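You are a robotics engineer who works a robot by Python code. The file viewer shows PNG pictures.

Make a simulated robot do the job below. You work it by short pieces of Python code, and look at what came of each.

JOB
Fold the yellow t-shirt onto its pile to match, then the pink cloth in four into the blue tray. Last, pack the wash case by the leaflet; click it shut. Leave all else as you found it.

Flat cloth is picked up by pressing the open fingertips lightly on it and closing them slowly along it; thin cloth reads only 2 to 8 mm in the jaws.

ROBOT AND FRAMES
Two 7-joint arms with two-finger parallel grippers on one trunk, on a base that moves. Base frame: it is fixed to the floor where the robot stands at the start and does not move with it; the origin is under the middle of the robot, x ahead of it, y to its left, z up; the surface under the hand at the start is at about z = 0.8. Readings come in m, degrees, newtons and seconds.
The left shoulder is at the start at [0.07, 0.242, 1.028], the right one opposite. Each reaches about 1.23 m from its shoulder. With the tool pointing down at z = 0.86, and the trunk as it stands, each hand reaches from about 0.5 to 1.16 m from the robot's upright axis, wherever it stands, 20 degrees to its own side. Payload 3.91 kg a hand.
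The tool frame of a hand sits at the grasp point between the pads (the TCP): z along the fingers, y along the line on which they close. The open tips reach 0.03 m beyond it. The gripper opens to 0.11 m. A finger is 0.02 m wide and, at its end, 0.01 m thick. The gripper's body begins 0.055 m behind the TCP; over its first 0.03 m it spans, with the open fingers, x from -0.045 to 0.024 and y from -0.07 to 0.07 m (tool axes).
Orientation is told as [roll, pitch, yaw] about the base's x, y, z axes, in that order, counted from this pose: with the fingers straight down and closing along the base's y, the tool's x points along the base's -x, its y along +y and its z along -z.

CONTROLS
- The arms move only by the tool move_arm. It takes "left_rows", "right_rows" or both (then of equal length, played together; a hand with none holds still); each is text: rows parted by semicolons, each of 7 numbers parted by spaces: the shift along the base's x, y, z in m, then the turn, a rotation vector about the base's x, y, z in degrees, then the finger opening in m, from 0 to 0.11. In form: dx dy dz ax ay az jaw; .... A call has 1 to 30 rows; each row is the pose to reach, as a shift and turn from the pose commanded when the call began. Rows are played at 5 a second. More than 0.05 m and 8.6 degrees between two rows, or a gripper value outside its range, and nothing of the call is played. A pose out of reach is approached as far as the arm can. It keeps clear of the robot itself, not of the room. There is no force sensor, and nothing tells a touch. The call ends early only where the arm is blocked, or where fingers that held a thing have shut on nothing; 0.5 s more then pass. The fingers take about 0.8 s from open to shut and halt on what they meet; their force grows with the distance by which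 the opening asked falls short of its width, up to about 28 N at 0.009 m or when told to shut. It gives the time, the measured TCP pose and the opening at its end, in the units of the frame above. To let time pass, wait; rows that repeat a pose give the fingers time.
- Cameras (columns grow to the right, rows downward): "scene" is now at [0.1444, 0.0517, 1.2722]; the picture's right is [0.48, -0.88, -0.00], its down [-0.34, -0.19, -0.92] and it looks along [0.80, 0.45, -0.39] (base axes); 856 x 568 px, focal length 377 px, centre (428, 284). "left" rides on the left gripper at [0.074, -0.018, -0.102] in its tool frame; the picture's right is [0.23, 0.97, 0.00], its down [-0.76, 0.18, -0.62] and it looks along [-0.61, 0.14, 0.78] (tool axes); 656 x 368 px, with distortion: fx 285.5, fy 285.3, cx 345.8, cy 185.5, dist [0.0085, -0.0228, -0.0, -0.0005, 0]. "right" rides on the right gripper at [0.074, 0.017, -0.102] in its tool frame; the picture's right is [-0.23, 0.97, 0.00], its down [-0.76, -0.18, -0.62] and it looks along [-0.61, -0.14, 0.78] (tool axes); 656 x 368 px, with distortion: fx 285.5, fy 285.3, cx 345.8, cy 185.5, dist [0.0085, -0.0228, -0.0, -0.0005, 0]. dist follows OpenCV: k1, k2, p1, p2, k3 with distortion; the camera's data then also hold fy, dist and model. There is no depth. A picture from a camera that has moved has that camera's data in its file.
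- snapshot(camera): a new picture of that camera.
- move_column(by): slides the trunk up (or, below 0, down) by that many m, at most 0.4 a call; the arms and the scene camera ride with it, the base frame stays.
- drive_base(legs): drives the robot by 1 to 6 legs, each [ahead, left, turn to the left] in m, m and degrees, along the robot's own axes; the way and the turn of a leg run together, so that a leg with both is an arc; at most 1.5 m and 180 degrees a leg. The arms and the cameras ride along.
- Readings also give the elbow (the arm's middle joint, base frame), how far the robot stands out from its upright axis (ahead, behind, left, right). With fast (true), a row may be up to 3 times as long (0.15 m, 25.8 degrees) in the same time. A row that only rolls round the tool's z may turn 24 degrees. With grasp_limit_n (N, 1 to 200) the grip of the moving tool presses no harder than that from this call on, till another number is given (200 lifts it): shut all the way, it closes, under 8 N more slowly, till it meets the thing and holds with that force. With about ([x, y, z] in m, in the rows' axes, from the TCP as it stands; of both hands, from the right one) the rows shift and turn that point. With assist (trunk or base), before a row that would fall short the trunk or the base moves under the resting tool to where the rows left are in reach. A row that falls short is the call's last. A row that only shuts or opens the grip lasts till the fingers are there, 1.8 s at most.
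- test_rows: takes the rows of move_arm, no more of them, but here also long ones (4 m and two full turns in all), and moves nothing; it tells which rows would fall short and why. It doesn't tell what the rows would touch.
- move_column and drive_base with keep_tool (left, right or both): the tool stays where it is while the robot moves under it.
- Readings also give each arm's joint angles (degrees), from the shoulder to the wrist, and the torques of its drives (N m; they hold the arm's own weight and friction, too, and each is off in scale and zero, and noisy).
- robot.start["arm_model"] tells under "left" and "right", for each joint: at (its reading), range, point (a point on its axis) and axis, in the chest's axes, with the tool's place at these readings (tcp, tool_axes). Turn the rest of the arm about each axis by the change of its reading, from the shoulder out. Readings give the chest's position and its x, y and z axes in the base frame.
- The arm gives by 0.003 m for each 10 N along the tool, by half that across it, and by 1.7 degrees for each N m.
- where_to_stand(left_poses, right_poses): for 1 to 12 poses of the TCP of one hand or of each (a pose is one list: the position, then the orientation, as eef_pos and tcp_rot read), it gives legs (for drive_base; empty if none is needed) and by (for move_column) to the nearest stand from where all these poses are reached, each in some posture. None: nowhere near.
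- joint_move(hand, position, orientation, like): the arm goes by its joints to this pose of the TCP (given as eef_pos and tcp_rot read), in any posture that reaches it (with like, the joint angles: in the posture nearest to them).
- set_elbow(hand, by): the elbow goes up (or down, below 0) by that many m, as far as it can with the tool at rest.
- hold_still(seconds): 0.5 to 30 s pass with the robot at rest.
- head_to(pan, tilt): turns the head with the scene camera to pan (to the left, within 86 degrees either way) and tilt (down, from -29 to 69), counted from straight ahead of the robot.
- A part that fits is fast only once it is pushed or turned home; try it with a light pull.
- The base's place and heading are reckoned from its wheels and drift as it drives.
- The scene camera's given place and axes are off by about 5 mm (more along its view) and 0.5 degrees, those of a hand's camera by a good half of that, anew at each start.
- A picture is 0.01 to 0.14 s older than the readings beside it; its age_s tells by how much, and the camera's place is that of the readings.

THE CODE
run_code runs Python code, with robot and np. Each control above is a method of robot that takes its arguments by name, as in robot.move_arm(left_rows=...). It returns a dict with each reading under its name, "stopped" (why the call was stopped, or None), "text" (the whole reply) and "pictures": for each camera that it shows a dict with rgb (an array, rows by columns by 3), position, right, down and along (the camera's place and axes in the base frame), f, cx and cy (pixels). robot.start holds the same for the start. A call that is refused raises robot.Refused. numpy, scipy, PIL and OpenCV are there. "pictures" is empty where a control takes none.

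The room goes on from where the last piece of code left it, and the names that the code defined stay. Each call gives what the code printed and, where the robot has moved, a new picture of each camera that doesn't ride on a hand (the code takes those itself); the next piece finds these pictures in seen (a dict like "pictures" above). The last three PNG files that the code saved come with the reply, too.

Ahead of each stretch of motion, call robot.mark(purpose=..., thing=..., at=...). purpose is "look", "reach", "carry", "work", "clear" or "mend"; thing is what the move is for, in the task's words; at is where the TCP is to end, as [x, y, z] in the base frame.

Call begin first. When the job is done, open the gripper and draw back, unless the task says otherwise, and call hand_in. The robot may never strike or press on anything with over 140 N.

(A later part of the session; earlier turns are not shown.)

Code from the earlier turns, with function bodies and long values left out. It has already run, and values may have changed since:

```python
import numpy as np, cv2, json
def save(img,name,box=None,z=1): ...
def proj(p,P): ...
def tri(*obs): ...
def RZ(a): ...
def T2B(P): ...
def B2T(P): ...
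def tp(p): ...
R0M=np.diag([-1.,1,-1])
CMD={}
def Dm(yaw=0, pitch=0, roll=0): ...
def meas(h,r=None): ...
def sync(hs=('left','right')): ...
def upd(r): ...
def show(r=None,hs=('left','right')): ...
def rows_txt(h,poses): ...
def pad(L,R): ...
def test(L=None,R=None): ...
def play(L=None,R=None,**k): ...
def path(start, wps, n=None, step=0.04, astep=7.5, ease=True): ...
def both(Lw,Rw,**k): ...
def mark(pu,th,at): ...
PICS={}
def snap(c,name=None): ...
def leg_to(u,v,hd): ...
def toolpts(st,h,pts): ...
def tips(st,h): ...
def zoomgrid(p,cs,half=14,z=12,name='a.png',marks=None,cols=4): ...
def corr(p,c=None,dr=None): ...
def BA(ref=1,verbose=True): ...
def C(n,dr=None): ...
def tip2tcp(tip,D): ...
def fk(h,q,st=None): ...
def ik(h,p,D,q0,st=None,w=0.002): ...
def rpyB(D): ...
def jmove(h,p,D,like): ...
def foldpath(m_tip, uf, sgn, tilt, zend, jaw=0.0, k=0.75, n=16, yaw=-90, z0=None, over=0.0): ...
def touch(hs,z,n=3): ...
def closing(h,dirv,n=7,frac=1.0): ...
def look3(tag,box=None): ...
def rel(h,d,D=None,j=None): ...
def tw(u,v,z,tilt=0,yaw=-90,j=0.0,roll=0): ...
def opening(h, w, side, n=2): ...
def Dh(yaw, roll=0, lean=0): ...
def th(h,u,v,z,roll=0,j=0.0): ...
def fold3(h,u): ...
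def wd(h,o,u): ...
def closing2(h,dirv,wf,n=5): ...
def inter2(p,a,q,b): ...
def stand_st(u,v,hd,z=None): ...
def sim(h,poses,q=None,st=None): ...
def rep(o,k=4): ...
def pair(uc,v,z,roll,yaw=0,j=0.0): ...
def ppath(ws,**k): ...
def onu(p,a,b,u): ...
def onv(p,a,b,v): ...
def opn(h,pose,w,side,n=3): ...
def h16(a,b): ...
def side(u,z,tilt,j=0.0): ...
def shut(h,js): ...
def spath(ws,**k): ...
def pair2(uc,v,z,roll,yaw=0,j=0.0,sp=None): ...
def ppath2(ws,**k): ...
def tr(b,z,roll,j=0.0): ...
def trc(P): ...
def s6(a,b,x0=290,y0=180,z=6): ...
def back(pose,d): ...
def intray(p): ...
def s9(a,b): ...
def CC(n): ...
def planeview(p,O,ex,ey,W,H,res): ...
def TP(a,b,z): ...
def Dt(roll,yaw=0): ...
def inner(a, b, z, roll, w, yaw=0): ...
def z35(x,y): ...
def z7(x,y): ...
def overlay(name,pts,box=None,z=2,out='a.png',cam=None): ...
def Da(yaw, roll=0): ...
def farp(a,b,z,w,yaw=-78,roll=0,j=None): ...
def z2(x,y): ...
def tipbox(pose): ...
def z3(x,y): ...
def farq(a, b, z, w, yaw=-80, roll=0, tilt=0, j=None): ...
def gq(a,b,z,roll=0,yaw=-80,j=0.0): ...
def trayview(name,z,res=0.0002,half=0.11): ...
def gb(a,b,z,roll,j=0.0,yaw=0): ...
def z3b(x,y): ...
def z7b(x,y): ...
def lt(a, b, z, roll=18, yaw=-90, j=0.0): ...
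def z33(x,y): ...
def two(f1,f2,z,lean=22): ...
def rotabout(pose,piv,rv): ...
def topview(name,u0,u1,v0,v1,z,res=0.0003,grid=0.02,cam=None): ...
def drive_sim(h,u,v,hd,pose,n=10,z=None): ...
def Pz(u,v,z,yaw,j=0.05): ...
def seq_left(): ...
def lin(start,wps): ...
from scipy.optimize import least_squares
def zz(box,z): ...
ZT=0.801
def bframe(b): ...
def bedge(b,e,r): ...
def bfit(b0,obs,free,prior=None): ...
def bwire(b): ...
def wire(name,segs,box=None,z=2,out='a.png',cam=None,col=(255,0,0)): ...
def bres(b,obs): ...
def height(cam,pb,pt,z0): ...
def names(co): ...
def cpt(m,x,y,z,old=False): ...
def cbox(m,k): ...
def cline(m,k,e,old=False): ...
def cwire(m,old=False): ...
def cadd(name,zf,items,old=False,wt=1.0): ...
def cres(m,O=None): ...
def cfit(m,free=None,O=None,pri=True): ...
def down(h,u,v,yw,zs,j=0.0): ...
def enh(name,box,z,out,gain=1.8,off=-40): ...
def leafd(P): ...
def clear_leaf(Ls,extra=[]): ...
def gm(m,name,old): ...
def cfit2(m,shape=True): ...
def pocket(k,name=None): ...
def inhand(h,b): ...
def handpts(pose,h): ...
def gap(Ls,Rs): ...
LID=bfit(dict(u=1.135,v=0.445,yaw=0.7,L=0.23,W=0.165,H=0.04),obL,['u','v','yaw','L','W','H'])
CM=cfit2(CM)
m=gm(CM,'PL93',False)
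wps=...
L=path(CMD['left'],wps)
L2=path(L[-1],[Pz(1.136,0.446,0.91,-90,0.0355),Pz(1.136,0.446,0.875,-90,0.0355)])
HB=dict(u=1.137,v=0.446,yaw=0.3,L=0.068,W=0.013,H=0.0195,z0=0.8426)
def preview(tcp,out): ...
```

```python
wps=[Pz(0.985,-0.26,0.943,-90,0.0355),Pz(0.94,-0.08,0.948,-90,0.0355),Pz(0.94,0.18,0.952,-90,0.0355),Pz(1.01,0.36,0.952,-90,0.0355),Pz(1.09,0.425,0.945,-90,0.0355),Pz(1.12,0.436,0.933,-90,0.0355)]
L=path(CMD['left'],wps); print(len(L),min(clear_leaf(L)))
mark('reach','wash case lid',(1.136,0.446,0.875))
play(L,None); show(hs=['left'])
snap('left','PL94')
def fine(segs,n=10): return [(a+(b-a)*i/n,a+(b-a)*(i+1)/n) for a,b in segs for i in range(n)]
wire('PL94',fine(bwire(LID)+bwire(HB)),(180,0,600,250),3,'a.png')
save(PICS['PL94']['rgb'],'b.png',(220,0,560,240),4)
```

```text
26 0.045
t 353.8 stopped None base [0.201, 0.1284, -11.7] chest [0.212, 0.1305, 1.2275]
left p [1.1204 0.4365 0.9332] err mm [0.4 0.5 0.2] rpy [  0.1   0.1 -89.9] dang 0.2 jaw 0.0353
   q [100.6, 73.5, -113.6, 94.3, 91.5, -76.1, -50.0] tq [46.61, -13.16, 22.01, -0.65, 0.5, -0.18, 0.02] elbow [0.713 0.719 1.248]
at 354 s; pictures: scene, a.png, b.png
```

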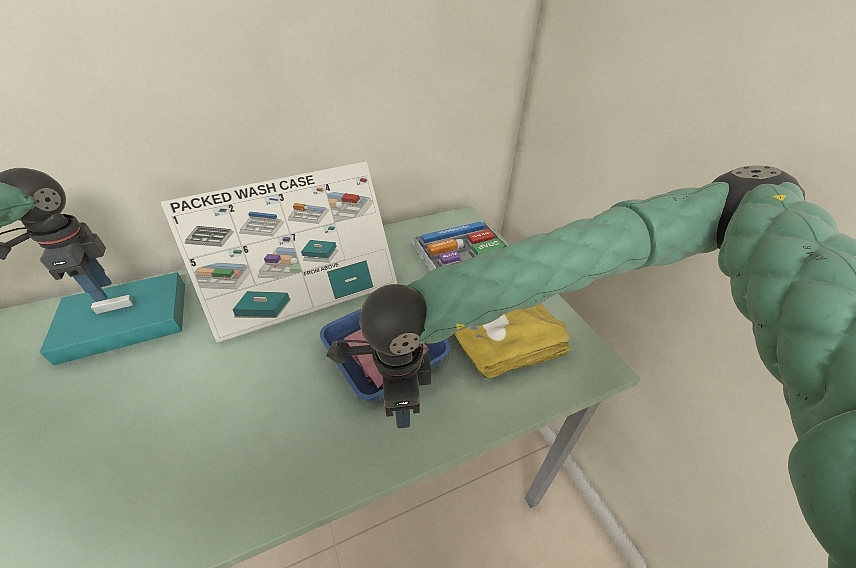

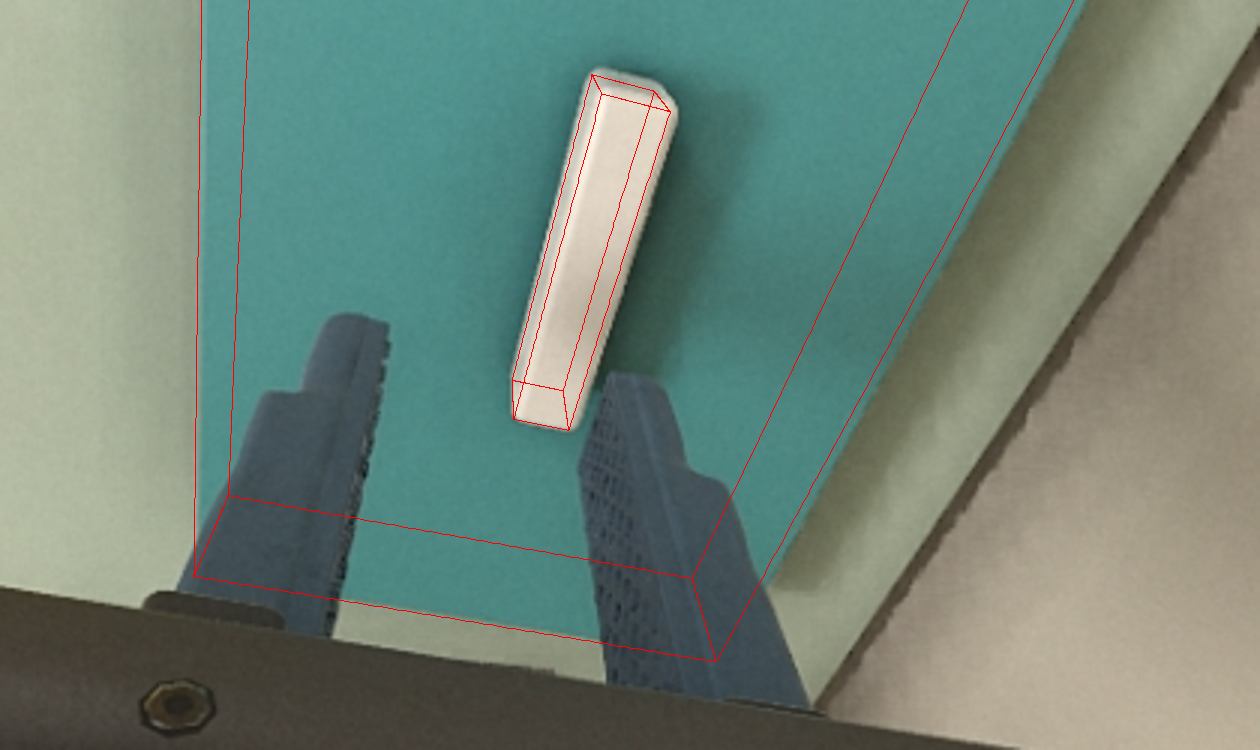

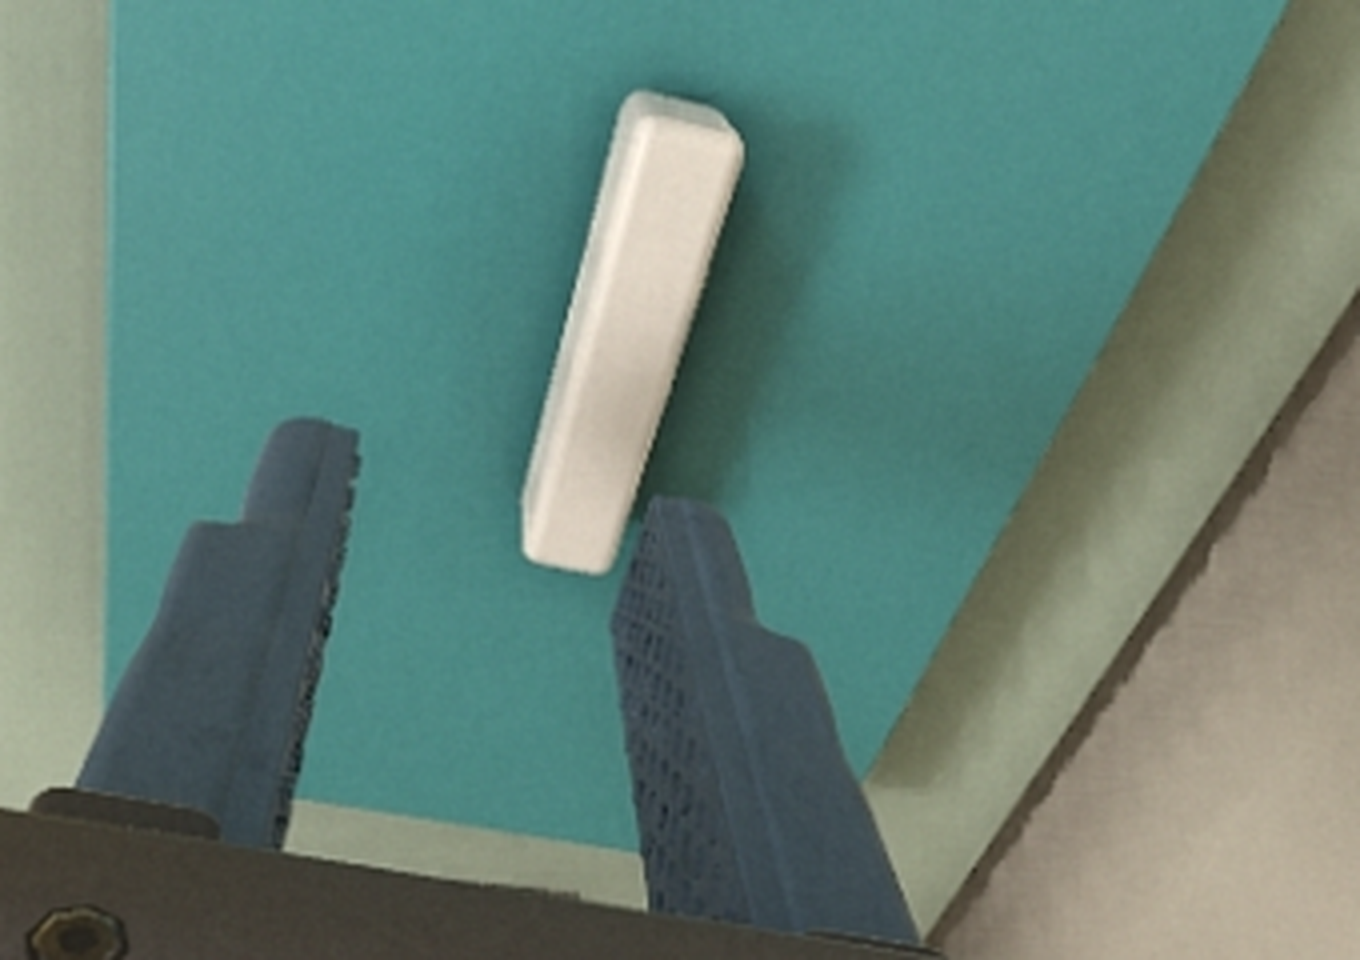

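```python
from scipy.ndimage import map_coordinates
def edgept(img,p,n,half=5.0):
    # sub-pixel edge along normal n about p, by colour mixing between both ends
    t=np.arange(-half,half+0.01,0.1); X=p[0]+t*n[0]; Y=p[1]+t*n[1]; tg=np.array([-n[1],n[0]])
    v=np.mean([[map_coordinates(img[...,c].astype(float),[Y+s*tg[1],X+s*tg[0]],order=1,mode='nearest') for c in range(3)] for s in(-1.5,-0.5,0.5,1.5)],axis=0).T
    a,b=v[:10].mean(0),v[-10:].mean(0); w=(v-a)@(b-a)/((b-a)@(b-a))
    i=np.argmax(np.convolve(np.gradient(w),np.ones(9)/9,'same')); lo=max(i-25,0); hi=min(i+25,len(t)-1)
    a,b=v[lo],v[hi]; w=(v-a)@(b-a)/((b-a)@(b-a)); ks=[k for k in range(lo,hi) if w[k]<0.5<=w[k+1]]
    k=min(ks,key=lambda k:abs(k-i)); tt=t[k]+0.1*(0.5-w[k])/(w[k+1]-w[k])
    return (p[0]+tt*n[0],p[1]+tt*n[1])
def trace(name,a,b,n,e,r,half=5.0):
    cam=C(name); img=PICS[name]['rgb']; a=np.array(a,float); b=np.array(b,float); d=(b-a)/np.linalg.norm(b-a); nn=np.array([-d[1],d[0]])
    return [(cam,edgept(img,a+(b-a)*s,nn,half),e,r) for s in np.linspace(0,1,n)]
z_=zz((220,0),4)
oL94=trace('PL94',z_(108,15),z_(104,680),6,(0,-1,1),0.001)+trace('PL94',z_(1278,15),z_(878,755),6,(0,1,1),0.001)+trace('PL94',z_(320,802),z_(615,849),4,(-1,0,1),0.001)
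oH94=trace('PL94',z_(612,135),z_(530,470),4,(0,-1,-1),0.002,4)+trace('PL94',z_(737,185),z_(645,470),4,(0,1,1),0.002,4)+trace('PL94',z_(657,93),z_(697,102),2,(1,0,-1),0.002,4)+trace('PL94',z_(550,565),z_(585,572),2,(-1,0,1),0.002,4)
for o in oL94+oH94: print(np.round(o[1],2),o[2],end='; ')
save(PICS['PL88']['rgb'],'a.png',(0,0,280,230),5)
```

```text
[247.73   3.38] (0, -1, 1); [247.97  36.63] (0, -1, 1); [246.96  69.88] (0, -1, 1); [246.32 103.13] (0, -1, 1); [246.24 136.38] (0, -1, 1); [245.47 169.62] (0, -1, 1); [539.54   3.6 ] (0, 1, 1); [519.67  40.67] (0, 1, 1); [499.7   77.68] (0, 1, 1); [479.62 114.64] (0, 1, 1); [459.16 151.4 ] (0, 1, 1); [438.84 188.22] (0, 1, 1); [299.61 200.21] (-1, 0, 1); [324.2  204.07] (-1, 0, 1); [348.78 208.03] (-1, 0, 1); [373.38 211.87] (-1, 0, 1); [372.97  33.46] (0, -1, -1); [365.97  61.34] (0, -1, -1); [358.76  89.16] (0, -1, -1); [351.68 117.02] (0, -1, -1); [402.98  45.59] (0, 1, 1); [395.57  69.42] (0, 1, 1); [387.96  93.19] (0, 1, 1); [380.19 116.9 ] (0, 1, 1); [383.83  23.08] (1, 0, -1); [393.77  25.61] (1, 0, -1); [357.15 140.77] (-1, 0, 1); [365.91 142.45] (-1, 0, 1);
at 354 s; pictures: a.png
```

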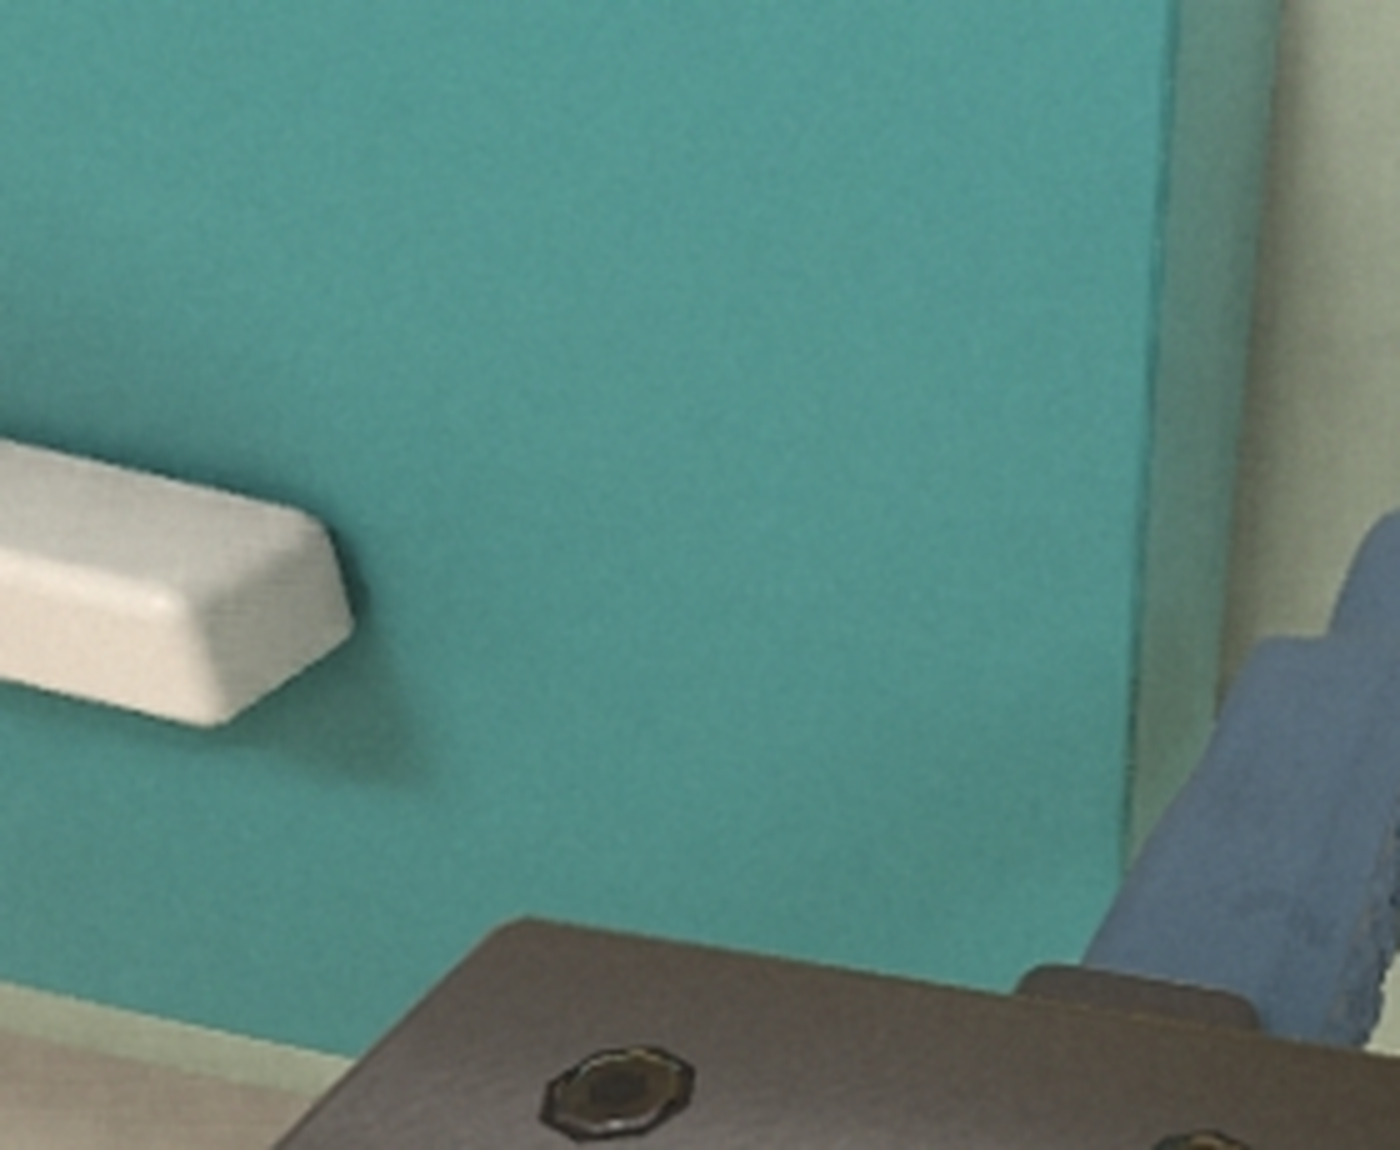

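```python
z_=zz((0,0),5); c88=C('PL88')
oL88=[(c88,z_(1172,20),(1,0,1),0.001),(c88,z_(1150,430),(1,0,1),0.001),(c88,z_(1128,850),(1,0,1),0.001),(c88,z_(1281,20),(1,0,-1),0.001),(c88,z_(1248,350),(1,0,-1),0.001),(c88,z_(1218,680),(1,0,-1),0.001)]+trace('PL88',z_(25,989),z_(320,1052),3,(0,1,1),0.001,4)
oH88=trace('PL88',z_(20,441),z_(270,502),3,(0,-1,-1),0.002,4)+trace('PL88',z_(333,550),z_(348,605),2,(1,0,-1),0.002,4)+trace('PL88',z_(20,686),z_(180,722),3,(0,1,1),0.002,4)+trace('PL88',z_(250,707),z_(330,650),2,(1,1,0),0.002,4)
LV={'PL94':(oL94,oH94),'PL88':(oL88,oH88)}
LS=dict(L=0.2295,W=0.1616,H=0.0416,hL=0.068,hW=0.014,hH=0.0195,du=0.0,dv=0.0)
LP={'PL94':[1.137,0.446,0.3,0.0],'PL88':[1.137,0.446,0.3,0.0]}
def lboxes(s,p):
    a=dict(u=p[0],v=p[1],yaw=p[2],L=s['L'],W=s['W'],H=s['H'],z0=ZT+p[3])
    b=dict(u=p[0]+s['du'],v=p[1]+s['dv'],yaw=p[2],L=s['hL'],W=s['hW'],H=s['hH'],z0=ZT+p[3]+s['H']); return a,b
def lfit(ref='PL94',same={},cen=0.002):
    ks=list(LS); ns=list(LV)
    def un(x): return dict(zip(ks,x[:len(ks)])),{n:x[len(ks)+4*i:len(ks)+4*i+4] for i,n in enumerate(ns)}
    def f(x):
        s,P=un(x); r=[]
        for n in ns:
            a,b=lboxes(s,P[n]); r+=list(bres(a,LV[n][0])/0.5)+list(bres(b,LV[n][1])/0.5)
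        for n in ns:
            r.append(P[n][3]/0.0004)
            if n!=ref:
                sg=same.get(n,0.001); r+=[(P[n][0]-P[ref][0])/sg,(P[n][1]-P[ref][1])/sg,(P[n][2]-P[ref][2])/(sg*300)]
        r+=[s['du']/cen,s['dv']/cen,(s['H']-0.0416)/0.002]
        return np.array(r)
    x0=[LS[k] for k in ks]+[t for n in ns for t in LP[n]]
    s=least_squares(f,x0,x_scale=[0.002]*len(ks)+[0.002,0.002,1,0.002]*len(ns)); S,P=un(s.x); LS.update(S); LP.update({n:list(P[n]) for n in ns})
    sd=np.sqrt(np.diag(np.linalg.pinv(s.jac.T@s.jac)))
    print({k:(round(float(LS[k])*1e3,1),round(float(sd[i])*1e3,1)) for i,k in enumerate(ks)})
    for n in ns: print(n,np.round(LP[n],4))
    print((s.fun*0.5).round(1))
lfit()
a,b=lboxes(LS,LP['PL94']); wire('PL94',fine(bwire(a)+bwire(b)),(220,0,560,240),4,'a.png')
```

```text
{'L': (232.0, 1.2), 'W': (163.3, 0.8), 'H': (42.0, 0.8), 'hL': (69.6, 0.5), 'hW': (15.6, 0.3), 'hH': (21.2, 0.5), 'du': (-0.1, 0.2), 'dv': (-0.7, 0.3)}
PL94 [1.1374e+00 4.4790e-01 4.4370e-01 3.0000e-04]
PL88 [ 1.1384e+00  4.4830e-01  6.2740e-01 -3.0000e-04]
[ 0.2 -0.5 -0.   0.2 -0.1  0.3  0.2  0.1  0.2  0.3  0.1  0.   0.1  0.
 -0.  -0.2  0.3  0.1  0.2  0.1 -0.2  0.   0.1 -0.  -0.1 -0.   0.  -0.
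 -0.4 -0.1  0.3  0.  -0.   0.3 -0.6 -0.6 -0.4 -0.3 -0.3 -0.4 -0.  -0.
 -0.   0.   0.1  0.1  0.   0.3 -0.4  0.5  0.2  0.3 -0.  -0.2  0.1]
at 354 s; pictures: a.png
```

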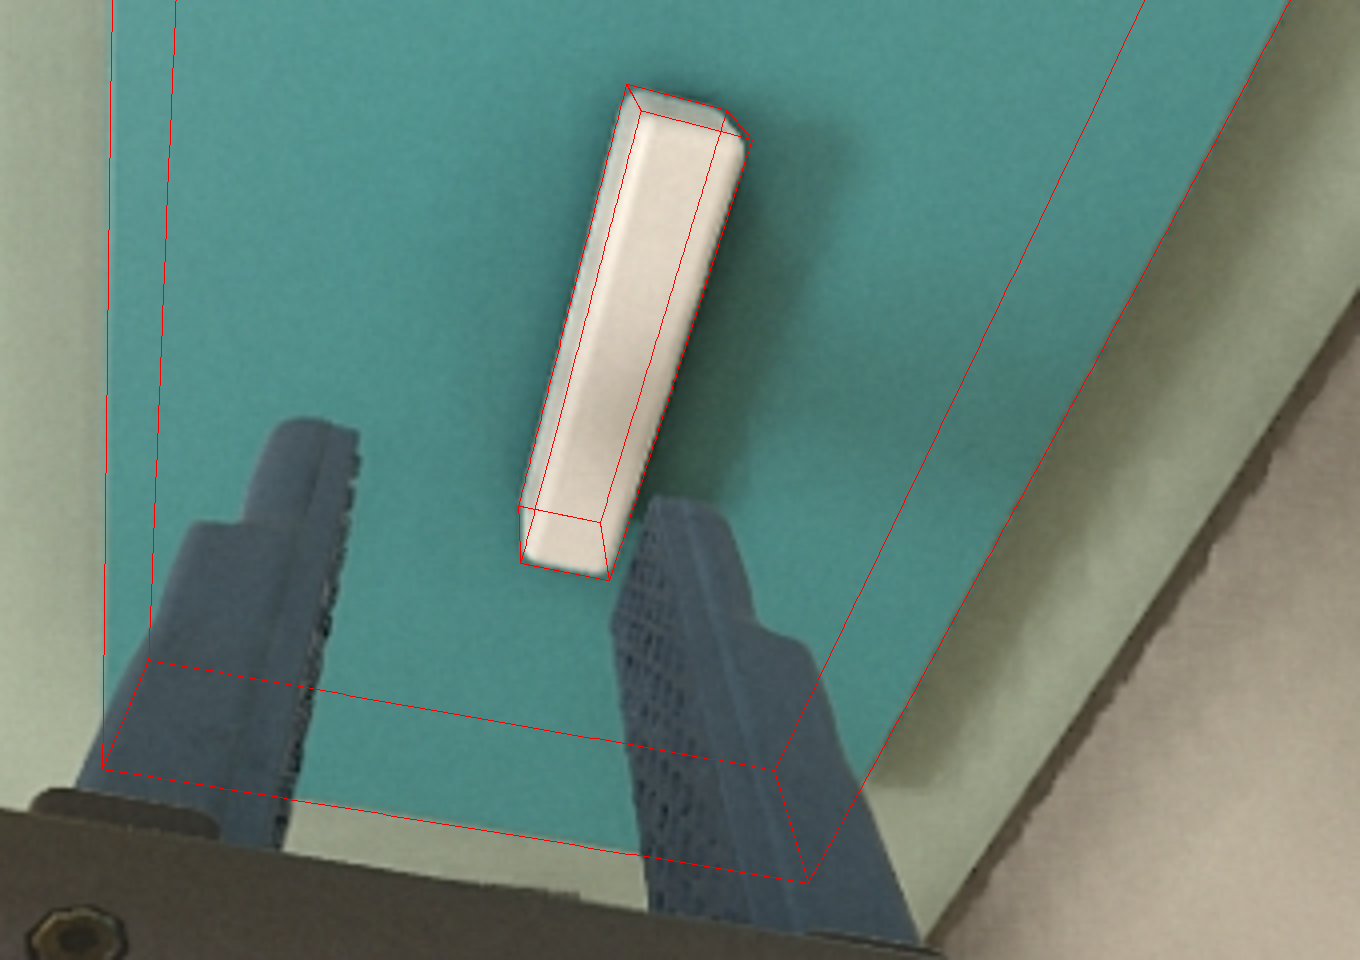

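```python
u,v=1.1372,0.4470; yw=-89.6
L=path(CMD['left'],[Pz(u-0.003,v-0.002,0.912,yw,0.0355),Pz(u,v,0.893,yw,0.0355),Pz(u,v,0.875,yw,0.0355)],n=5)
play(L,None); show(hs=['left'])
snap('left','PL95')
p,D,j=CMD['left']; play([(p,D,0.0)],None,grasp_limit_n=200); show(hs=['left'])
snap('left','PL96')
a,b=lboxes(LS,LP['PL94']); wire('PL96',fine(bwire(a)+bwire(b)),(140,0,620,250),3,'a.png')
save(PICS['PL96']['rgb'],'b.png',(280,30,440,230),5)
```

```text
t 355.2 stopped None base [0.2009, 0.1284, -11.7] chest [0.2123, 0.1305, 1.2259]
left p [1.1379 0.4471 0.8741] err mm [ 0.7  0.1 -0.9] rpy [ -0.1   0.1 -89.5] dang 0.2 jaw 0.0353
   q [97.2, 71.1, -116.1, 89.6, 92.2, -70.5, -52.0] tq [50.31, -7.57, 20.92, 0.18, 0.26, 0.04, -0.08] elbow [0.73  0.703 1.236]
t 356.0 stopped None base [0.201, 0.1284, -11.7] chest [0.212, 0.1304, 1.2259]
left p [1.1379 0.447  0.8751] err mm [0.7 0.  0.1] rpy [ -0.1   0.1 -89.5] dang 0.2 jaw 0.0156
   q [97.2, 71.1, -116.0, 89.5, 92.3, -70.6, -52.1] tq [46.87, -7.6, 20.69, -2.54, 0.35, 0.1, -0.29] elbow [0.73  0.703 1.236]
at 356 s; pictures: scene, a.png, b.png
```

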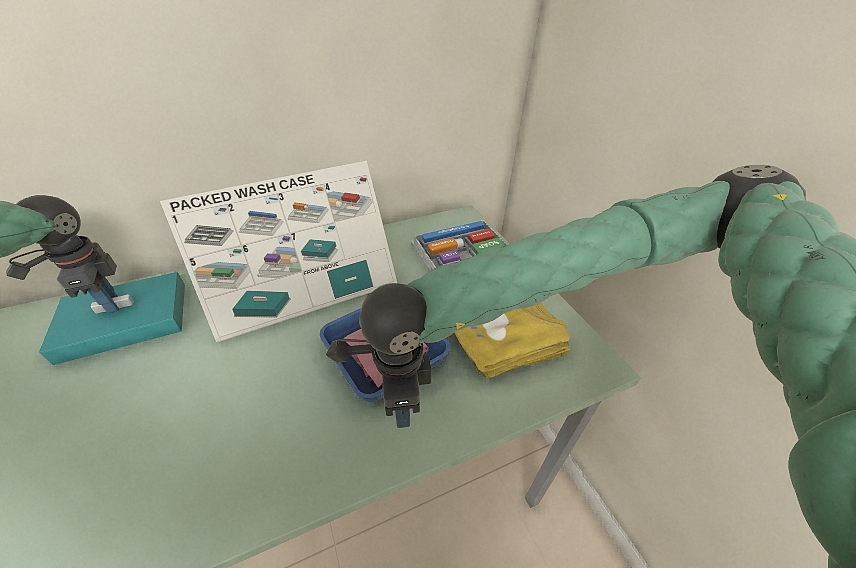

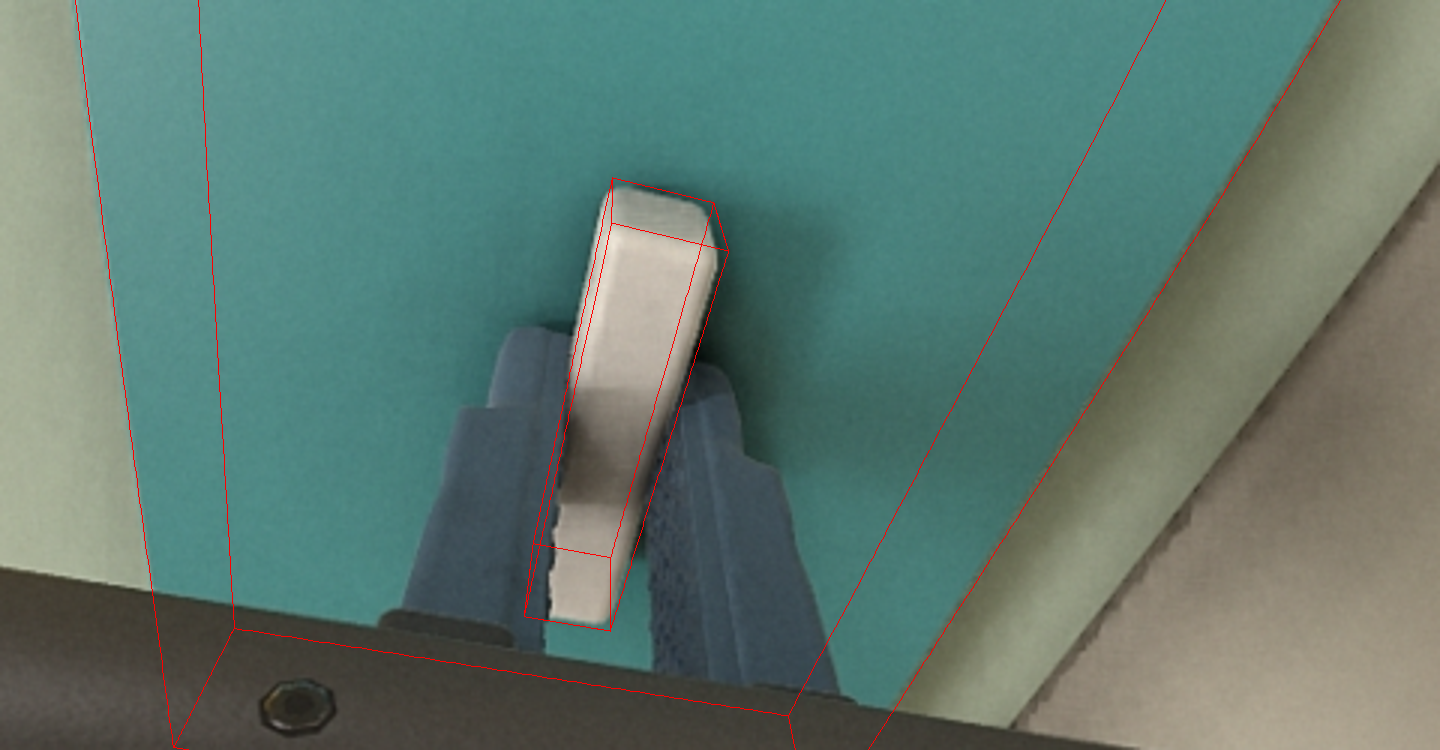

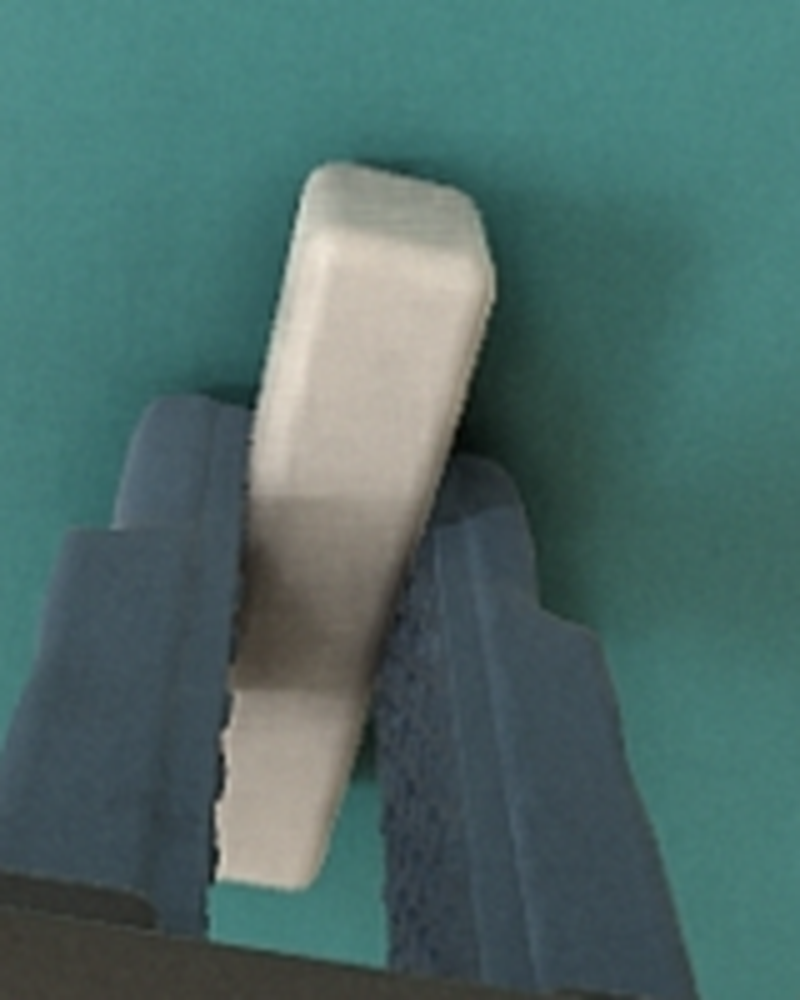

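```python
def lidobs(name):
    z1=zz((140,0),3); z2=zz((280,30),5)
    oL=trace(name,z1(74,15),z1(148,570),6,(0,-1,1),0.001)+trace(name,z1(1326,15),z1(900,690),6,(0,1,1),0.001)
    oH=trace(name,z2(293,235),z2(262,385),2,(0,-1,-1),0.002,4)+trace(name,z2(485,330),z2(455,435),2,(0,1,1),0.002,4)+trace(name,z2(356,740),z2(330,840),2,(0,1,1),0.002,3)+trace(name,z2(365,167),z2(430,182),3,(1,0,-1),0.002,4)+trace(name,z2(245,885),z2(285,890),2,(-1,0,1),0.002,4)
    return oL,oH
LV['PL96']=lidobs('PL96'); LP['PL96']=list(LP['PL94'])
lfit(same={'PL96':0.001},cen=0.0005)
a,b=lboxes(LS,LP['PL96']); dlid,dyl=inhand('left',a); print(dlid,dyl)
LX=[(x,y,z) for x in np.linspace(-0.116,0.116,9) for y in(-0.082,0,0.082) for z in(0.074,0.032)]
Pc,ywc=pocket('rim','PL93'); print(Pc,ywc)
wps=[Pz(1.137,0.447,0.90,yw,0),Pz(1.10,0.447,0.945,yw,0),Pz(1.0,0.41,0.975,yw,0),Pz(0.94,0.28,0.975,yw,0),Pz(0.93,0.0,0.972,yw,0),Pz(0.945,-0.22,0.97,yw,0),Pz(1.01,-0.345,0.96,yw,0),Pz(1.08,-0.372,0.94,yw,0),Pz(Pc[0],Pc[1],0.92,yw,0)]
L=path(CMD['left'],wps); print(len(L))
print(np.array(clear_leaf(L,extra=LX)))
print(min(gap(L,[CMD['right']]*len(L))))
print(test(L[:30],None)); rep(sim('left',L))
```

```text
{'L': (231.7, 1.1), 'W': (163.3, 0.8), 'H': (42.3, 0.7), 'hL': (69.3, 0.5), 'hW': (15.7, 0.2), 'hH': (21.2, 0.5), 'du': (-0.1, 0.1), 'dv': (-0.5, 0.3)}
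PL94 [1.1374e+00 4.4780e-01 4.5740e-01 1.0000e-04]
PL88 [ 1.1382e+00  4.4850e-01  6.1030e-01 -3.0000e-04]
PL96 [1.1369e+00 4.4750e-01 5.1580e-01 2.0000e-04]
[ 0.1 -0.5 -0.1  0.1 -0.1  0.3  0.2  0.1  0.1  0.2  0.  -0.1  0.  -0.1
 -0.1 -0.2  0.1  0.   0.1  0.1 -0.2 -0.   0.  -0.1  0.1  0.1  0.3  0.2
 -0.4  0.   0.4  0.  -0.   0.3 -0.7 -0.7 -0.5 -0.4 -0.4 -0.4 -0.1 -0.1
 -0.   0.   0.1  0.1 -0.   0.5  0.4  0.2 -0.1 -0.3 -0.4  0.3  0.3  0.2
  0.1 -0.1 -0.4  0.3  0.2  0.   0.2  0.  -0.1 -0.2 -0.1  0.  -0.1 -0.2
  0.2 -0.4  0.4  0.3  0.3  0.2 -0.3 -0.1  0.1 -0.1 -0.5  0.2]
[ 0.00035699 -0.0008874   0.07391784] 0.01578872879605342
[ 1.09177849 -0.37250487  0.82649586] 0.5691289769459872
33
[0.058 0.058 0.058 0.059 0.057 0.049 0.038 0.023 0.002 0.001 0.015 0.022
 0.024 0.026 0.027 0.031 0.034 0.037 0.038 0.039 0.039 0.038 0.037 0.034
 0.026 0.026 0.048 0.065 0.077 0.087 0.093 0.096 0.096]
0.132
test: every row is in reach
True
   [  98.   72. -116.   90.   93.  -72.  -52.] 0.0 [0.729 0.705 1.241]
   [ 103.   78. -114.  100.   91.  -79.  -48.] 0.0 [0.683 0.742 1.247]
   [ 105.   82. -113.  116.   89.  -82.  -36.] 0.0 [0.651 0.764 1.242]
   [ 104.   69. -113.  122.   89.  -79.  -18.] 0.0 [0.743 0.691 1.266]
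   [ 101.   49. -110.  116.   91.  -76.   -4.] 0.0 [0.853 0.536 1.285]
   [  98.   30. -107.  103.   94.  -76.    2.] 0.0 [0.903 0.362 1.284]
   [  95.   15. -104.   84.   97.  -77.   -1.] 0.0 [0.901 0.217 1.268]
   [  92.    4. -103.   63.   98.  -79.  -12.] 0.0 [0.877 0.119 1.241]
   [  88.   -3. -104.   44.   99.  -79.  -24.] 0.0 [0.853 0.062 1.202]
   [  88.   -3. -104.   44.   99.  -79.  -24.] 0.0 [0.853 0.062 1.202]
at 356 s; pictures: scene
```

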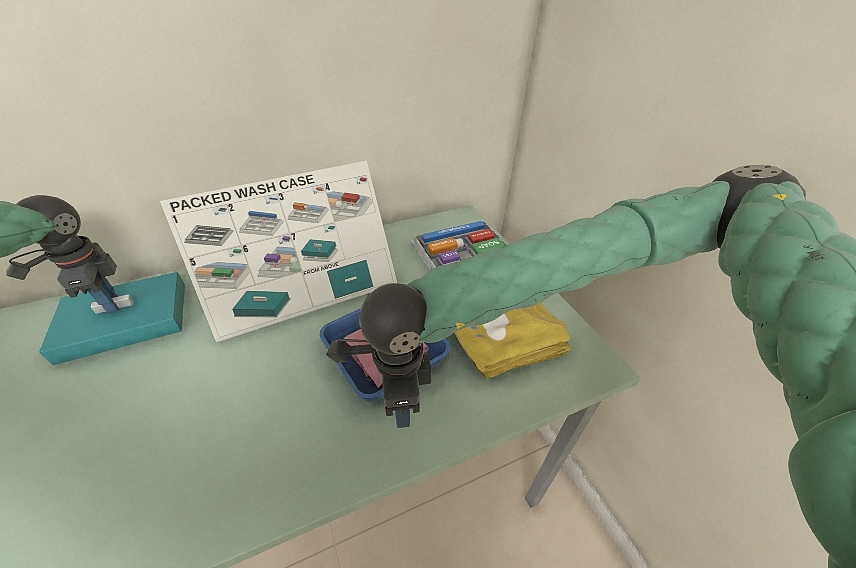

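```python
show()
def tryp(wps):
    L=path(CMD['left'],wps); print(len(L))
    print(np.array(clear_leaf(L,extra=LX)))
    print('gap',min(gap(L,[CMD['right']]*len(L))))
    S=sim('left',L); rep(S); return L
yw=-89.6
wps=[Pz(1.137,0.447,0.90,yw,0),Pz(1.10,0.447,0.95,yw,0),Pz(0.995,0.435,0.99,yw,0),Pz(0.935,0.36,0.995,yw,0),Pz(0.925,0.2,0.99,yw,0),Pz(0.925,0.0,0.985,yw,0),Pz(0.935,-0.24,0.98,yw,0),Pz(1.0,-0.355,0.965,yw,0),Pz(1.08,-0.372,0.94,yw,0),Pz(Pc[0],Pc[1],0.92,yw,0)]
L=tryp(wps)
print(robot.start['arm_model']['left'] if isinstance(robot.start['arm_model']['left'],str) else [j['range'] for j in robot.start['arm_model']['left'].get('joints',[])] or robot.start['arm_model']['left'])
```

```text
t 356.0 stopped None base [0.201, 0.1284, -11.7] chest [0.212, 0.1304, 1.2259]
left p [1.1379 0.447  0.8751] err mm [0.7 0.  0.1] rpy [ -0.1   0.1 -89.5] dang 0.2 jaw 0.0156
   q [97.2, 71.1, -116.0, 89.5, 92.3, -70.6, -52.1] tq [46.87, -7.6, 20.69, -2.54, 0.35, 0.1, -0.29] elbow [0.73  0.703 1.236]
right p [ 0.6563 -0.0426  0.905 ] err mm [ 1.3  2.4 -0. ] rpy [-1.00e-01 -2.00e-01 -1.05e+02] dang 0.2 jaw 0.0414
   q [85.5, 28.5, -103.2, 133.9, -104.0, 82.0, 12.0] tq [38.41, 1.12, 14.08, 2.95, 0.01, 0.03, -0.22] elbow [ 0.585 -0.533  1.179]
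35
[0.058 0.058 0.058 0.059 0.059 0.057 0.055 0.05  0.04  0.023 0.035 0.038
 0.041 0.042 0.042 0.042 0.043 0.045 0.047 0.049 0.051 0.052 0.052 0.052
 0.051 0.048 0.041 0.052 0.068 0.079 0.086 0.091 0.094 0.096 0.096]
gap 0.129
   [  98.   72. -116.   90.   93.  -72.  -52.] 0.0 [0.729 0.705 1.241]
   [ 104.   77. -114.   99.   91.  -79.  -49.] 0.0 [0.685 0.741 1.248]
   [ 107.   86. -112.  115.   89.  -85.  -40.] 0.0 [0.622 0.78  1.236]
   [ 106.   76. -112.  124.   89.  -82.  -22.] 0.0 [0.697 0.731 1.259]
   [ 102.   56. -110.  120.   91.  -78.   -7.] 0.0 [0.822 0.591 1.286]
   [  99.   36. -107.  109.   94.  -77.    2.] 0.0 [0.893 0.417 1.292]
   [  97.   19. -105.   92.   96.  -77.    2.] 0.0 [0.905 0.26  1.281]
   [  94.    6. -103.   70.   98.  -79.   -7.] 0.0 [0.883 0.138 1.254]
   [  91.   -0. -103.   51.   99.  -80.  -19.] 0.0 [0.862 0.081 1.223]
   [  88.   -3. -103.   44.   99.  -79.  -24.] 0.0 [0.853 0.062 1.202]
{'at': [8.06, 84.74, 14.41, 103.55, 89.68, -112.66, 13.44], 'range': [[-66.0, 170.0], [-23.0, 147.0], [-147.0, 147.0], [2.0, 144.0], [-164.0, 164.0], [-115.0, 115.0], [-172.0, 172.0]], 'point': [[0.0616, 0.1516, 0.0019], [0.0616, 0.2382, 0.0022], [0.0638, 0.3999, -0.0118], [0.1031, 0.7777, -0.0301], [0.2541, 0.7799, 0.0337], [0.557, 0.7077, 0.1689], [0.5579, 0.7082, 0.1139]], 'axis': [[0.0, -1.0, -0.0041], [0.989, -0.0006, 0.1482], [-0.0136, -0.9962, 0.0866], [0.3891, -0.085, -0.9172], [-0.8923, 0.2127, -0.3983], [-0.2268, -0.9739, -0.012], [-0.0164, -0.0085, 0.9998]], 'slides': [False, False, False, False, False, False, False], 'tcp': [0.5602, 0.7093, -0.021], 'tool_axes': [[-0.9998, -0.0056, -0.0165], [-0.0057, 0.9999, 0.0084], [0.0164, 0.0085, -0.9998]]}
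at 356 s; pictures: none, as the robot has not moved
```

```python
wps=[Pz(1.137,0.447,0.90,yw,0),Pz(1.10,0.446,0.945,yw-1,0),Pz(1.0,0.428,0.98,-98,0),Pz(0.935,0.345,0.99,-99,0),Pz(0.915,0.2,0.988,-93,0),Pz(0.92,0.0,0.985,yw,0),Pz(0.93,-0.24,0.98,yw,0),Pz(1.0,-0.358,0.965,yw,0),Pz(1.08,-0.372,0.94,yw,0),Pz(Pc[0],Pc[1],0.922,-89.5,0)]
L=tryp(wps)
print(test(L[:30],None))
print([int(round(q)) for q in np.max([s[0] for s in sim('left',L)],axis=0)] if True else '')
```

```text
34
[0.058 0.059 0.058 0.057 0.053 0.047 0.039 0.029 0.016 0.033 0.042 0.044
 0.045 0.046 0.046 0.046 0.048 0.051 0.053 0.054 0.055 0.056 0.056 0.055
 0.053 0.044 0.053 0.069 0.081 0.087 0.091 0.094 0.095 0.096]
gap 0.125
   [  98.   72. -116.   90.   93.  -72.  -52.] 0.0 [0.729 0.705 1.241]
   [ 104.   78. -114.  100.   91.  -79.  -51.] 0.0 [0.683 0.743 1.247]
   [ 106.   84. -113.  117.   89.  -84.  -47.] 0.0 [0.631 0.776 1.238]
   [ 105.   73. -112.  125.   89.  -81.  -25.] 0.0 [0.716 0.716 1.263]
   [ 102.   52. -110.  119.   91.  -78.   -5.] 0.0 [0.839 0.563 1.288]
   [  99.   32. -106.  106.   94.  -77.    3.] 0.0 [0.899 0.383 1.291]
   [  97.   16. -104.   89.   97.  -78.    2.] 0.0 [0.902 0.232 1.278]
   [  93.    4. -103.   66.   98.  -79.   -9.] 0.0 [0.878 0.122 1.248]
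   [  90.   -1. -103.   48.   99.  -80.  -21.] 0.0 [0.858 0.072 1.215]
   [  88.   -3. -103.   44.   99.  -80.  -23.] 0.0 [0.853 0.062 1.203]
test: every row is in reach
True
[106, 84, -103, 125, 99, -72, 3]
at 356 s; pictures: scene
```

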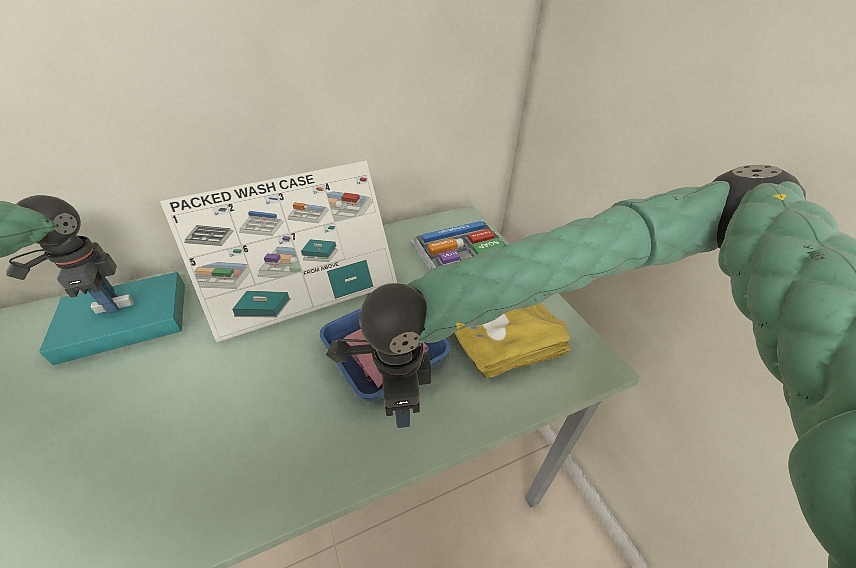

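```python
def dense(L,k=4):
    K=[CMD['left']]+L; return [(K[i][0]+(K[i+1][0]-K[i][0])*t/k,K[i+1][1],0) for i in range(len(L)) for t in range(1,k+1)]
best=[]
for zc in (0.99,1.01,1.03):
    for (ua,va,ub,vb) in ((0.995,0.435,0.935,0.36),(0.985,0.43,0.93,0.35),(0.975,0.425,0.935,0.35),(0.99,0.44,0.94,0.38)):
        w=[Pz(1.137,0.447,0.90,yw,0),Pz(1.095,0.447,0.905+(zc-0.9)*0.5,yw,0),Pz(ua,va,zc-0.003,yw,0),Pz(ub,vb,zc,yw,0),Pz(0.925,0.2,zc-0.005,yw,0),Pz(0.925,0.0,0.5*(zc+0.98),yw,0),Pz(0.93,-0.24,0.98,yw,0),Pz(1.0,-0.358,0.965,yw,0),Pz(1.08,-0.372,0.94,yw,0),Pz(Pc[0],Pc[1],0.922,-89.5,0)]
        Lx=path(CMD['left'],w); S=sim('left',Lx); q=np.array([s[0] for s in S])
        print(zc,ua,va,ub,vb,len(Lx),min(clear_leaf(dense(Lx[:16]),extra=LX)),min(clear_leaf(Lx[16:],extra=LX)),q.max(0).round(),q.min(0).round())
        best.append((zc,ua,Lx))
```

```text
0.99 0.995 0.435 0.935 0.36 35 0.021 0.042 [ 107.   86. -103.  124.   99.  -72.    3.] [  88.   -3. -116.   44.   88.  -84.  -52.]
0.99 0.985 0.43 0.93 0.35 35 0.022 0.042 [ 107.   86. -103.  124.   99.  -72.    3.] [  88.   -3. -116.   44.   88.  -84.  -52.]
0.99 0.975 0.425 0.935 0.35 35 0.02 0.042 [ 107.   86. -103.  124.   99.  -72.    3.] [  88.   -3. -116.   44.   88.  -84.  -52.]
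0.99 0.99 0.44 0.94 0.38 35 0.023 0.042 [ 107.   86. -103.  124.   99.  -72.    3.] [  88.   -3. -116.   44.   88.  -84.  -52.]
1.01 0.995 0.435 0.935 0.36 35 0.029 0.045 [ 108.   86. -103.  124.   99.  -72.    3.] [  88.   -3. -116.   44.   90.  -86.  -52.]
1.01 0.985 0.43 0.93 0.35 35 0.03 0.045 [ 108.   86. -103.  124.   99.  -72.    3.] [  88.   -3. -116.   44.   89.  -86.  -52.]
1.01 0.975 0.425 0.935 0.35 35 0.029 0.045 [ 108.   86. -103.  124.   99.  -72.    3.] [  88.   -3. -116.   44.   89.  -86.  -52.]
1.01 0.99 0.44 0.94 0.38 35 0.033 0.045 [ 108.   86. -103.  124.   99.  -72.    3.] [  88.   -3. -116.   44.   89.  -87.  -52.]
1.03 0.995 0.435 0.935 0.36 35 0.037 0.044 [ 109.   86. -103.  124.   99.  -72.    3.] [  89.   -3. -116.   44.   91.  -88.  -52.]
1.03 0.985 0.43 0.93 0.35 35 0.038 0.044 [ 109.   86. -103.  124.   99.  -72.    3.] [  88.   -3. -116.   44.   91.  -88.  -52.]
1.03 0.975 0.425 0.935 0.35 35 0.038 0.044 [ 109.   86. -103.  124.   99.  -72.    3.] [  88.   -3. -116.   44.   91.  -88.  -52.]
1.03 0.99 0.44 0.94 0.38 36 0.042 0.045 [ 110.   87. -103.  124.   99.  -72.    3.] [  88.   -3. -116.   44.   91.  -89.  -52.]
at 356 s; pictures: none, as the robot has not moved
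```

```python
zc=1.03
w=[Pz(1.137,0.447,0.90,yw,0),Pz(1.095,0.447,0.97,yw,0),Pz(0.985,0.43,zc-0.003,yw,0),Pz(0.93,0.35,zc,yw,0),Pz(0.925,0.2,zc-0.005,yw,0),Pz(0.925,0.0,1.005,yw,0),Pz(0.93,-0.24,0.98,yw,0),Pz(0.985,-0.352,0.962,-89.5,0),Pz(1.03,-0.371,0.948,-89.5,0)]
L=path(CMD['left'],w,n=30); print(len(L),min(clear_leaf(dense(L),extra=LX)))
if len(L)>30:
    # even spacing with soft ends so that it fits one call
    D_=path(CMD['left'],w,n=400,ease=False); Pd=np.array([CMD['left'][0]]+[x[0] for x in D_]); s=np.r_[0,np.cumsum(np.linalg.norm(np.diff(Pd,axis=0),axis=1))]
    wt=np.ones(30); wt[:3]=[0.25,0.55,0.85]; wt[-3:]=[0.85,0.6,0.3]; t=np.cumsum(wt)/wt.sum()*s[-1]; print('step',s[-1]/wt.sum())
    L=[D_[min(int(np.searchsorted(s[1:],x)),399)] for x in t]; L[-1]=w[-1]
Pd=np.array([CMD['left'][0]]+[x[0] for x in L]); mx=np.linalg.norm(np.diff(Pd,axis=0),axis=1).max(); print(len(L),mx,min(clear_leaf(dense(L),extra=LX)))
if mx<0.0498 and test(L,None):
    mark('carry','wash case lid',(1.0925,-0.373,0.885))
    play(L,None); show(hs=['left']); snap('left','PL97')
    m=gm(CM,'PL93',False); p,D,j=meas('left'); q=p+(D.as_matrix()@R0M)@dlid
    a,b=lboxes(LS,[q[0],q[1],0.5,q[2]-ZT])
    wire('PL97',fine(cwire(m)+bwire(a)+bwire(b)),(140,0,656,260),2.6,'a.png'); save(PICS['PL97']['rgb'],'b.png',(400,0,656,260),4)
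```

```text
32 0.037
step 0.04047123837393569
30 0.04300098128822867 0.037
test: every row is in reach
t 363.1 stopped None base [0.201, 0.1284, -11.7] chest [0.214, 0.1235, 1.2279]
left p [ 1.0308 -0.3705  0.9476] err mm [ 0.8  0.5 -0.4] rpy [ -0.1   0.2 -89.5] dang 0.2 jaw 0.0156
   q [92.1, 2.2, -104.2, 59.9, 98.6, -78.7, -13.0] tq [86.39, 0.02, 20.32, -3.67, 0.49, 0.01, 0.07] elbow [0.869 0.104 1.239]
at 363 s; pictures: scene, a.png, b.png
```

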